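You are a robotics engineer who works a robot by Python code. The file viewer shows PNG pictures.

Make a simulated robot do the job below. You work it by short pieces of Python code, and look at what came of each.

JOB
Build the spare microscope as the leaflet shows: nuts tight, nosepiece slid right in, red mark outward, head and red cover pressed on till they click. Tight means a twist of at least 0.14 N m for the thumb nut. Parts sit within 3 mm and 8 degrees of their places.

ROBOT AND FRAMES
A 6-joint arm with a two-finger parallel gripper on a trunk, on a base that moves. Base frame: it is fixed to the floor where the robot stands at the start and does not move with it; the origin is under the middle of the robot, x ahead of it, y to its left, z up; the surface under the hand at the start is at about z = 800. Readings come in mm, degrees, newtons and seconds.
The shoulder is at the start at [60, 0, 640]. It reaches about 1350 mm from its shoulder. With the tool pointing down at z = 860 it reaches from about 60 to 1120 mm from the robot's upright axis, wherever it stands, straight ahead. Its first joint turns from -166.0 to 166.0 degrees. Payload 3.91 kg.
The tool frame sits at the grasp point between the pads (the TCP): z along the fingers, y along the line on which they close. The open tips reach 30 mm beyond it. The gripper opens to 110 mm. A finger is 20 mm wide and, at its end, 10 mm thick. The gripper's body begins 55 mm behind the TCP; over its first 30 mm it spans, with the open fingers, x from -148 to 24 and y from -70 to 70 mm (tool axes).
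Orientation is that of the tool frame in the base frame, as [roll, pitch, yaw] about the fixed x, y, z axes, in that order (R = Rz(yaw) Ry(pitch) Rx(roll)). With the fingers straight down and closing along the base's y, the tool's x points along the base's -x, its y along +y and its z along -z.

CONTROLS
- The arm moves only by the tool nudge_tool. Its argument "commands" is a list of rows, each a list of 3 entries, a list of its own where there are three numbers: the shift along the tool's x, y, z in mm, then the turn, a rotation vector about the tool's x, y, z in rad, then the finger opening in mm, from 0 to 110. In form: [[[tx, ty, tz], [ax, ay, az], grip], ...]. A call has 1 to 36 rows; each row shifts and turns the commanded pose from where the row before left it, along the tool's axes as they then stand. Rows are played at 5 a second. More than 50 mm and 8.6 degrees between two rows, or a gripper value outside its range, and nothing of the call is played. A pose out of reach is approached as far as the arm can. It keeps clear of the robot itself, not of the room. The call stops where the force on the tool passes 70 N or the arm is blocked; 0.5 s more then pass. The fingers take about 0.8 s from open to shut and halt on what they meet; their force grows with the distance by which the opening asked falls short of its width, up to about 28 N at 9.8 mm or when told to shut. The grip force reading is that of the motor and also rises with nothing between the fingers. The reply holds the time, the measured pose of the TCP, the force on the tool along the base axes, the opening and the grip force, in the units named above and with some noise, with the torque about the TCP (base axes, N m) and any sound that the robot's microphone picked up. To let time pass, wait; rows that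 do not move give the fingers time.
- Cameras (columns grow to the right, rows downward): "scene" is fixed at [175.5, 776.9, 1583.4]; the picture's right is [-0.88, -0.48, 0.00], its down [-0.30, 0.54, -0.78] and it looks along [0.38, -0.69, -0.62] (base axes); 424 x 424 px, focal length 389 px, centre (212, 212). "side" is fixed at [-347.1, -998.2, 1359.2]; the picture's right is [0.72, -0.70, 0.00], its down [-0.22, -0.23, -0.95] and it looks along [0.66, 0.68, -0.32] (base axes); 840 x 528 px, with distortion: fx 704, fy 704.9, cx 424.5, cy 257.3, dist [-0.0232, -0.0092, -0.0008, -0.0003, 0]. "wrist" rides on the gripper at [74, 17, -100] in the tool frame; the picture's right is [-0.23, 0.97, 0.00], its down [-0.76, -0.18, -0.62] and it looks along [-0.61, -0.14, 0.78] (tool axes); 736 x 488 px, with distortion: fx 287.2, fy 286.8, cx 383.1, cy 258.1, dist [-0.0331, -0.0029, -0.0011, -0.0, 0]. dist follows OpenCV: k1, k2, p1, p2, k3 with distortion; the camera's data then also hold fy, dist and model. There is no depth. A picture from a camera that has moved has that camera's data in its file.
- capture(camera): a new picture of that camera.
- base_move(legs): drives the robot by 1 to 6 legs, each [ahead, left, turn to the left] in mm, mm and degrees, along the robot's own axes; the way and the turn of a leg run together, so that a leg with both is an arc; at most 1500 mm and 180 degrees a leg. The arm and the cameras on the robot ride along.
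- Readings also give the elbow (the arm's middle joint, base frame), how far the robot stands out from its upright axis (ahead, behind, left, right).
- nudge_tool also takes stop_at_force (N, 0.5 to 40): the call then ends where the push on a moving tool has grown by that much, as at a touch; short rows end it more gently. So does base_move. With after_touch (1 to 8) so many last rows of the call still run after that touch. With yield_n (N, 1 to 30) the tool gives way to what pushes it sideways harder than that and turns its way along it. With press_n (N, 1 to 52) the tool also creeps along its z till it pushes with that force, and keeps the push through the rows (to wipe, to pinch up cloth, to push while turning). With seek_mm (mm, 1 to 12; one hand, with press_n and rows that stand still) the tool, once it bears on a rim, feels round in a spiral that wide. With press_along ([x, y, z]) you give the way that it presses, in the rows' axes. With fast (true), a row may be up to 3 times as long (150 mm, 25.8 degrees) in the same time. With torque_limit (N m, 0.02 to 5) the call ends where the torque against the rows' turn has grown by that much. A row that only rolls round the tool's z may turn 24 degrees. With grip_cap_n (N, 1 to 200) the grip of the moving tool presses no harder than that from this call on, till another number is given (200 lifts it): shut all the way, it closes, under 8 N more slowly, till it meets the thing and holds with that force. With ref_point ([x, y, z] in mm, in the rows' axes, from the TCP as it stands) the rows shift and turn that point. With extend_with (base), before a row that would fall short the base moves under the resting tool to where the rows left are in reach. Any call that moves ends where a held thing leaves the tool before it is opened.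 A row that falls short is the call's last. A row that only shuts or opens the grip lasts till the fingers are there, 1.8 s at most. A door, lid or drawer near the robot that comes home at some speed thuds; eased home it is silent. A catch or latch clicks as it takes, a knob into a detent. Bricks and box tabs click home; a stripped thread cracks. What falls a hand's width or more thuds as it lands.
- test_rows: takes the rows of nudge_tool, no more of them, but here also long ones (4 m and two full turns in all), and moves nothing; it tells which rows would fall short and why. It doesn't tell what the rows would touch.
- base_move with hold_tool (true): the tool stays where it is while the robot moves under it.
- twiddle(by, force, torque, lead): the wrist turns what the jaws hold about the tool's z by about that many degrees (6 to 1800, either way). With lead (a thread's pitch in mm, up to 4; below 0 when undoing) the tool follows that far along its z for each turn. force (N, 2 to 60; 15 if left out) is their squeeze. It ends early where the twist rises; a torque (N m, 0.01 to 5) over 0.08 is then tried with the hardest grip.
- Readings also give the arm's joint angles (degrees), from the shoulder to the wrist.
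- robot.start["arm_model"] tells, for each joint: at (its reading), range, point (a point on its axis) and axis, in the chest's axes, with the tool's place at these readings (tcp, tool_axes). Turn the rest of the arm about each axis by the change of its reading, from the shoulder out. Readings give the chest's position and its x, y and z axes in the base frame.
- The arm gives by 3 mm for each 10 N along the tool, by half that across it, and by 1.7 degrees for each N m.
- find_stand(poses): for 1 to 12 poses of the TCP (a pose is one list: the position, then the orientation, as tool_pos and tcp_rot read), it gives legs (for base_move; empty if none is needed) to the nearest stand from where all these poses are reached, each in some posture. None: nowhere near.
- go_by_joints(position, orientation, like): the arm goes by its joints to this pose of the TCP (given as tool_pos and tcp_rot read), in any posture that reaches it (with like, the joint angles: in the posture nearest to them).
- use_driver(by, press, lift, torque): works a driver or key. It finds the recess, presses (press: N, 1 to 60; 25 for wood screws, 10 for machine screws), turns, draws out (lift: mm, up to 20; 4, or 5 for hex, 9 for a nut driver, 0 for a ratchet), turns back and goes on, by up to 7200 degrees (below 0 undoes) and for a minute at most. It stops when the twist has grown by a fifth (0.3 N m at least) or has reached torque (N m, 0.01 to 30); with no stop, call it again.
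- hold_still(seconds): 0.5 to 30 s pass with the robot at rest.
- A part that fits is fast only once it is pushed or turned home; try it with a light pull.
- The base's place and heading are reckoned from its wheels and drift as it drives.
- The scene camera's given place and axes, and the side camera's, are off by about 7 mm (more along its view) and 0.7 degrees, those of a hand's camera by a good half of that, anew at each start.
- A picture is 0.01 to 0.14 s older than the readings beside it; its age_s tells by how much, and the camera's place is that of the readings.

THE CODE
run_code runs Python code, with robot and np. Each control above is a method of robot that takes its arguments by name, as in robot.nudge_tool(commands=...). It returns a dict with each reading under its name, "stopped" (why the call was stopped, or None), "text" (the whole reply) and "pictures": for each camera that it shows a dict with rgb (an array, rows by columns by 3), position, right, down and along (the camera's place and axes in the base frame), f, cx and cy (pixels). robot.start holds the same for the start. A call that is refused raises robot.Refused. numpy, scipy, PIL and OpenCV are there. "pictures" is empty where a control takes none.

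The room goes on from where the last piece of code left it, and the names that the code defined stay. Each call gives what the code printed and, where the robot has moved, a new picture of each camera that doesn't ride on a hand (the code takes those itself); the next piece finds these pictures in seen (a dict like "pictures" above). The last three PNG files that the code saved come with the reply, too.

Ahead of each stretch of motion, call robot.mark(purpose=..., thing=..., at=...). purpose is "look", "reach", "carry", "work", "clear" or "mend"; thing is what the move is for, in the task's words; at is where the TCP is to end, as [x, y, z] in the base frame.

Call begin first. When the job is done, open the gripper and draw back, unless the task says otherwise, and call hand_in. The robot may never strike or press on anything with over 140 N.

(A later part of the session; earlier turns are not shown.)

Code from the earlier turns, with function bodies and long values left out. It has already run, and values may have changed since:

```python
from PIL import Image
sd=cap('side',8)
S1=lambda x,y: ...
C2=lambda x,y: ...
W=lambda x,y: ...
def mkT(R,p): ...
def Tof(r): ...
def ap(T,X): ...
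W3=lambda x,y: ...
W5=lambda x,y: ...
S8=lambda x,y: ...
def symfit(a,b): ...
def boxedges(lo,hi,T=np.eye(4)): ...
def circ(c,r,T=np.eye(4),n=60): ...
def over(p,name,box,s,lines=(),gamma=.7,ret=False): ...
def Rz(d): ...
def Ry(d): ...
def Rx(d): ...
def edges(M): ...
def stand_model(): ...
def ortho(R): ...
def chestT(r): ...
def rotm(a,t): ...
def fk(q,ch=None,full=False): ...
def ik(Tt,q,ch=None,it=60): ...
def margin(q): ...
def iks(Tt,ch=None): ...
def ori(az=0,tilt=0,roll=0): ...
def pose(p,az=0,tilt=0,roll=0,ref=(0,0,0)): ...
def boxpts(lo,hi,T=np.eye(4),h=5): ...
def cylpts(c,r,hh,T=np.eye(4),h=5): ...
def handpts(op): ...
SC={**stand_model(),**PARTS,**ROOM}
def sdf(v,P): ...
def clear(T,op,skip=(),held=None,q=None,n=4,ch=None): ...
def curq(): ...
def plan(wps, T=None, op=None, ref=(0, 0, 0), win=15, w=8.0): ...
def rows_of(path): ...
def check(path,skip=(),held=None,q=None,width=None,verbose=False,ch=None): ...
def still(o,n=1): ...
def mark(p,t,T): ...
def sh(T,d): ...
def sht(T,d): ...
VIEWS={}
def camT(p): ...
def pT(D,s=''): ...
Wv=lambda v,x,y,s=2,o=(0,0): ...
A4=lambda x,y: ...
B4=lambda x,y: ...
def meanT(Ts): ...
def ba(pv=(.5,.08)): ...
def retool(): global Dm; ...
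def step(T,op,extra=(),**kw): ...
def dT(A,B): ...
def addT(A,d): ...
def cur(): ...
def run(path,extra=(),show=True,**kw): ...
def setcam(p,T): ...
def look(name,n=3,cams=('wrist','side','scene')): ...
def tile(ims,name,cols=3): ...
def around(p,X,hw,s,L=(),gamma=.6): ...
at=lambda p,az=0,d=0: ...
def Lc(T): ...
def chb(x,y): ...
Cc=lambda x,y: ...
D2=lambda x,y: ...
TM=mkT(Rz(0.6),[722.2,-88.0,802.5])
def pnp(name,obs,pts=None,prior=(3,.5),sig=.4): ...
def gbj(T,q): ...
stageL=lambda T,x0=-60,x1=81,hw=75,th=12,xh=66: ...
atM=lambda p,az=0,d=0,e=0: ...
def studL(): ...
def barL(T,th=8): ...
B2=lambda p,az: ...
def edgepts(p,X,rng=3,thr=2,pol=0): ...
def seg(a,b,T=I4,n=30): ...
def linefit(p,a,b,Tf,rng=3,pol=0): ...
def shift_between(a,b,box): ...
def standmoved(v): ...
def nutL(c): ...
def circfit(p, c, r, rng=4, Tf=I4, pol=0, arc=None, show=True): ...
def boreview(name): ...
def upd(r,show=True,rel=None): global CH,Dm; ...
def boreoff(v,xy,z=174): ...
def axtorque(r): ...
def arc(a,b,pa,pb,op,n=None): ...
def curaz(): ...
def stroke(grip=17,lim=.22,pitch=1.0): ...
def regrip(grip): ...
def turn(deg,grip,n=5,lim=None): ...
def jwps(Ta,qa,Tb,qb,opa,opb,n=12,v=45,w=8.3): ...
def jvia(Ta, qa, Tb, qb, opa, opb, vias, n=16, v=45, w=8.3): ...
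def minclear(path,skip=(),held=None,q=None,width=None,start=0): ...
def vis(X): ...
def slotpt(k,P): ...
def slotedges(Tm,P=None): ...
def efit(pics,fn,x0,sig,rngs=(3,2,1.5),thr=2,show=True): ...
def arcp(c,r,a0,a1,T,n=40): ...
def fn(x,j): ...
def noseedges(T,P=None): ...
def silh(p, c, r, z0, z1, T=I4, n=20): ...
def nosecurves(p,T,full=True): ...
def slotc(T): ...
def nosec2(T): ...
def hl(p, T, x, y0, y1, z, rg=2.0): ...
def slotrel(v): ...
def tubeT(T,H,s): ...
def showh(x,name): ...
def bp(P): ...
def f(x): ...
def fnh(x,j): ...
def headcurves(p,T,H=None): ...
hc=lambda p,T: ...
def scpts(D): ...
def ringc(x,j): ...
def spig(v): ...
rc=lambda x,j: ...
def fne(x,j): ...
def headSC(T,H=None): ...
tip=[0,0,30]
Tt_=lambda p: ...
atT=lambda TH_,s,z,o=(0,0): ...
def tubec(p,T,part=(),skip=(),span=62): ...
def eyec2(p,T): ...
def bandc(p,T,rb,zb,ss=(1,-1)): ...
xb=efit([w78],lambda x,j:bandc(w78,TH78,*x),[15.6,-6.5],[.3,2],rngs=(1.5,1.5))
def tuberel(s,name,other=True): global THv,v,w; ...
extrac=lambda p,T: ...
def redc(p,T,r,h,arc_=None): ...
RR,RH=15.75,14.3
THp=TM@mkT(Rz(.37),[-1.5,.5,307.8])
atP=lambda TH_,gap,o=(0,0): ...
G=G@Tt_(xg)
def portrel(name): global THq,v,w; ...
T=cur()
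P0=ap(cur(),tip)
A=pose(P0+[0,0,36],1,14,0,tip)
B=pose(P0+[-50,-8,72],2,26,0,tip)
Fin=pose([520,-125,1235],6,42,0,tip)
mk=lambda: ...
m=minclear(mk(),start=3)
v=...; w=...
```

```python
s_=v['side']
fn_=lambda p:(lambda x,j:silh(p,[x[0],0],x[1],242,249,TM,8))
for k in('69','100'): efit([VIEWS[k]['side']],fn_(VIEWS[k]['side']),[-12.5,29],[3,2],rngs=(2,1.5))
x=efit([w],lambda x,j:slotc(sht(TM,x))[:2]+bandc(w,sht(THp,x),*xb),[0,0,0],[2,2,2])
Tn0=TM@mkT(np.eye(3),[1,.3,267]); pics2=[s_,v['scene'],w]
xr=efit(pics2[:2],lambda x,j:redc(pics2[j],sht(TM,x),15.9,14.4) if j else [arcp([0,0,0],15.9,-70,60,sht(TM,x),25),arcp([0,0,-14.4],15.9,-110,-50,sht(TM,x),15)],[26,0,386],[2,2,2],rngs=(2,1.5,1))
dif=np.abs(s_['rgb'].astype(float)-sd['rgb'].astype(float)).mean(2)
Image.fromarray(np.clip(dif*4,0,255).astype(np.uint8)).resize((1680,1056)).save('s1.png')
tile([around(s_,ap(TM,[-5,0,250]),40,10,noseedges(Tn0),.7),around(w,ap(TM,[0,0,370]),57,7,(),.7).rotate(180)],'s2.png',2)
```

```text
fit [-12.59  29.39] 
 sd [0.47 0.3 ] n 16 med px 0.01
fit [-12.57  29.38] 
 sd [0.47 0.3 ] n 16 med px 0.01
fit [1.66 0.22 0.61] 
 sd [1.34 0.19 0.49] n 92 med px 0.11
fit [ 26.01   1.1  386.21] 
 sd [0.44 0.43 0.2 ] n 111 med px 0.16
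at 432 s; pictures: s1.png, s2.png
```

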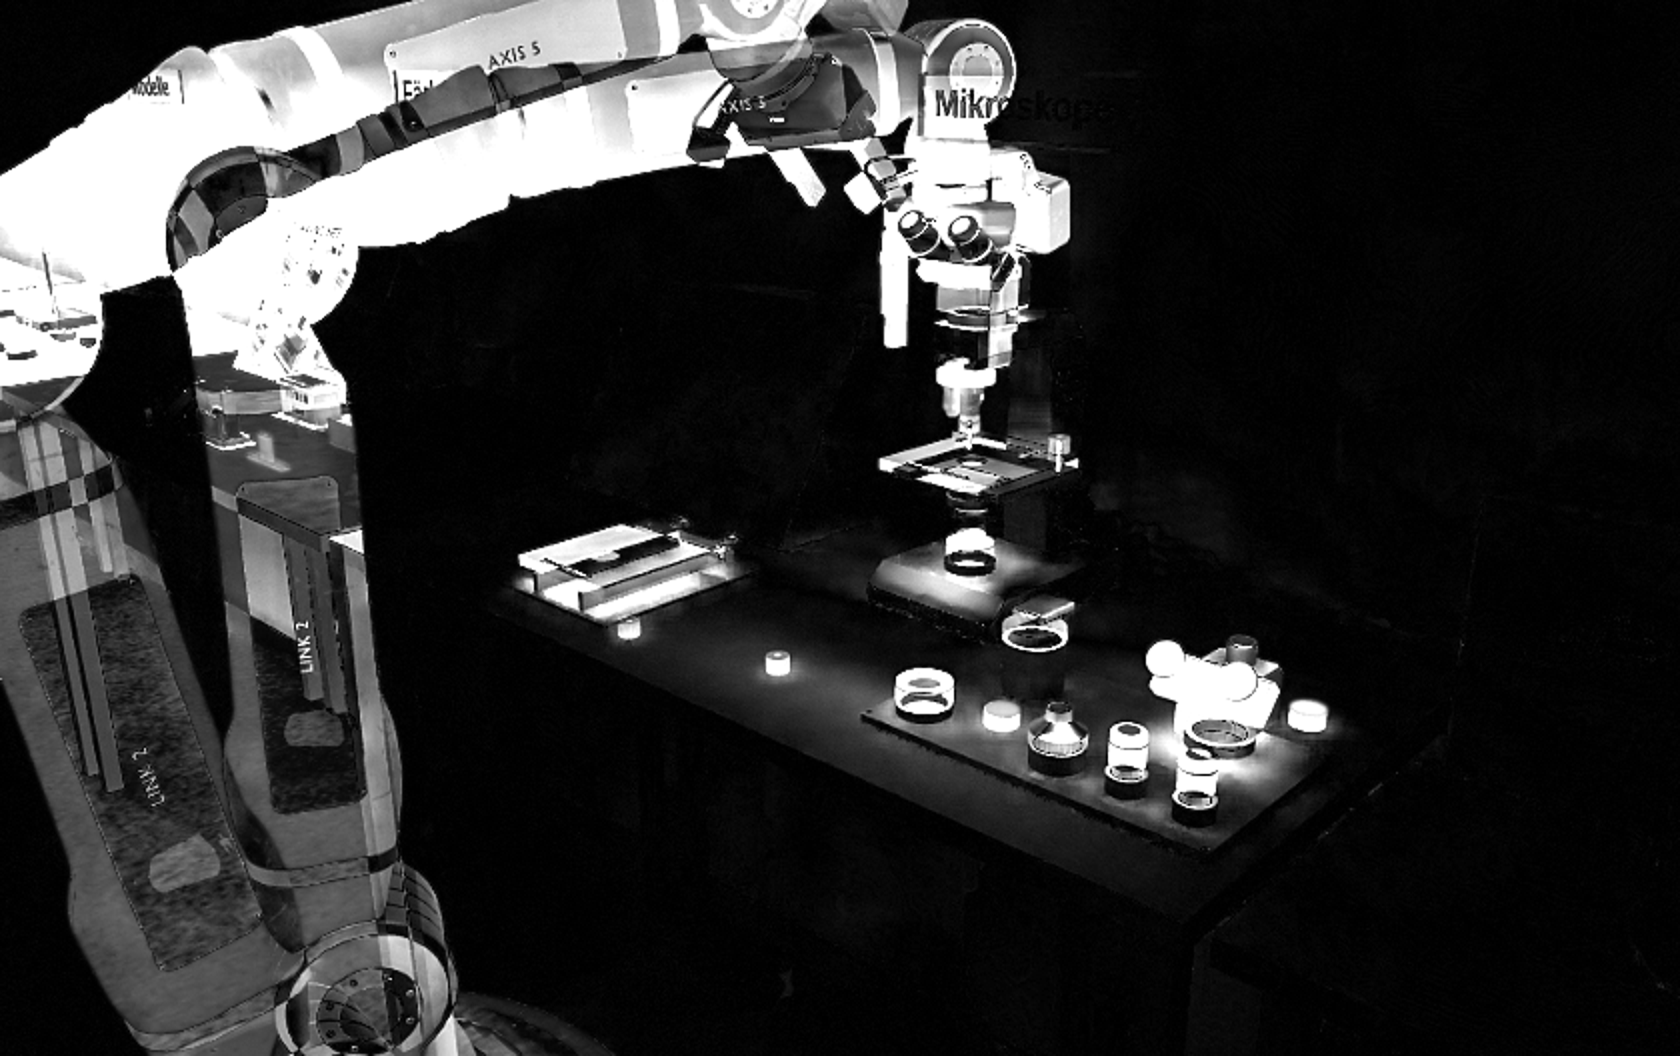

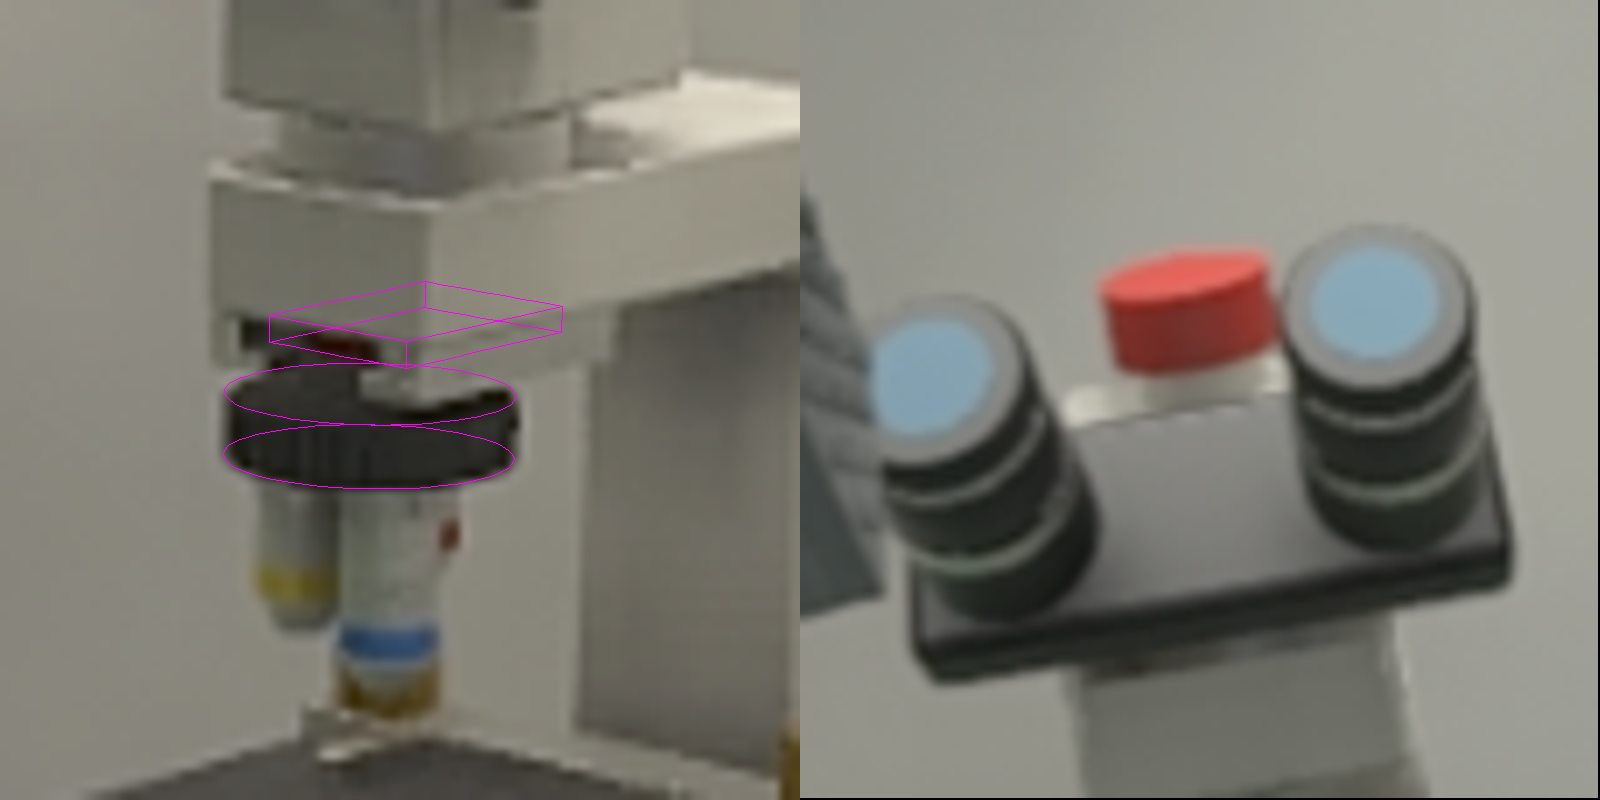

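Request:
hand_in()

```text
Handed in.
```

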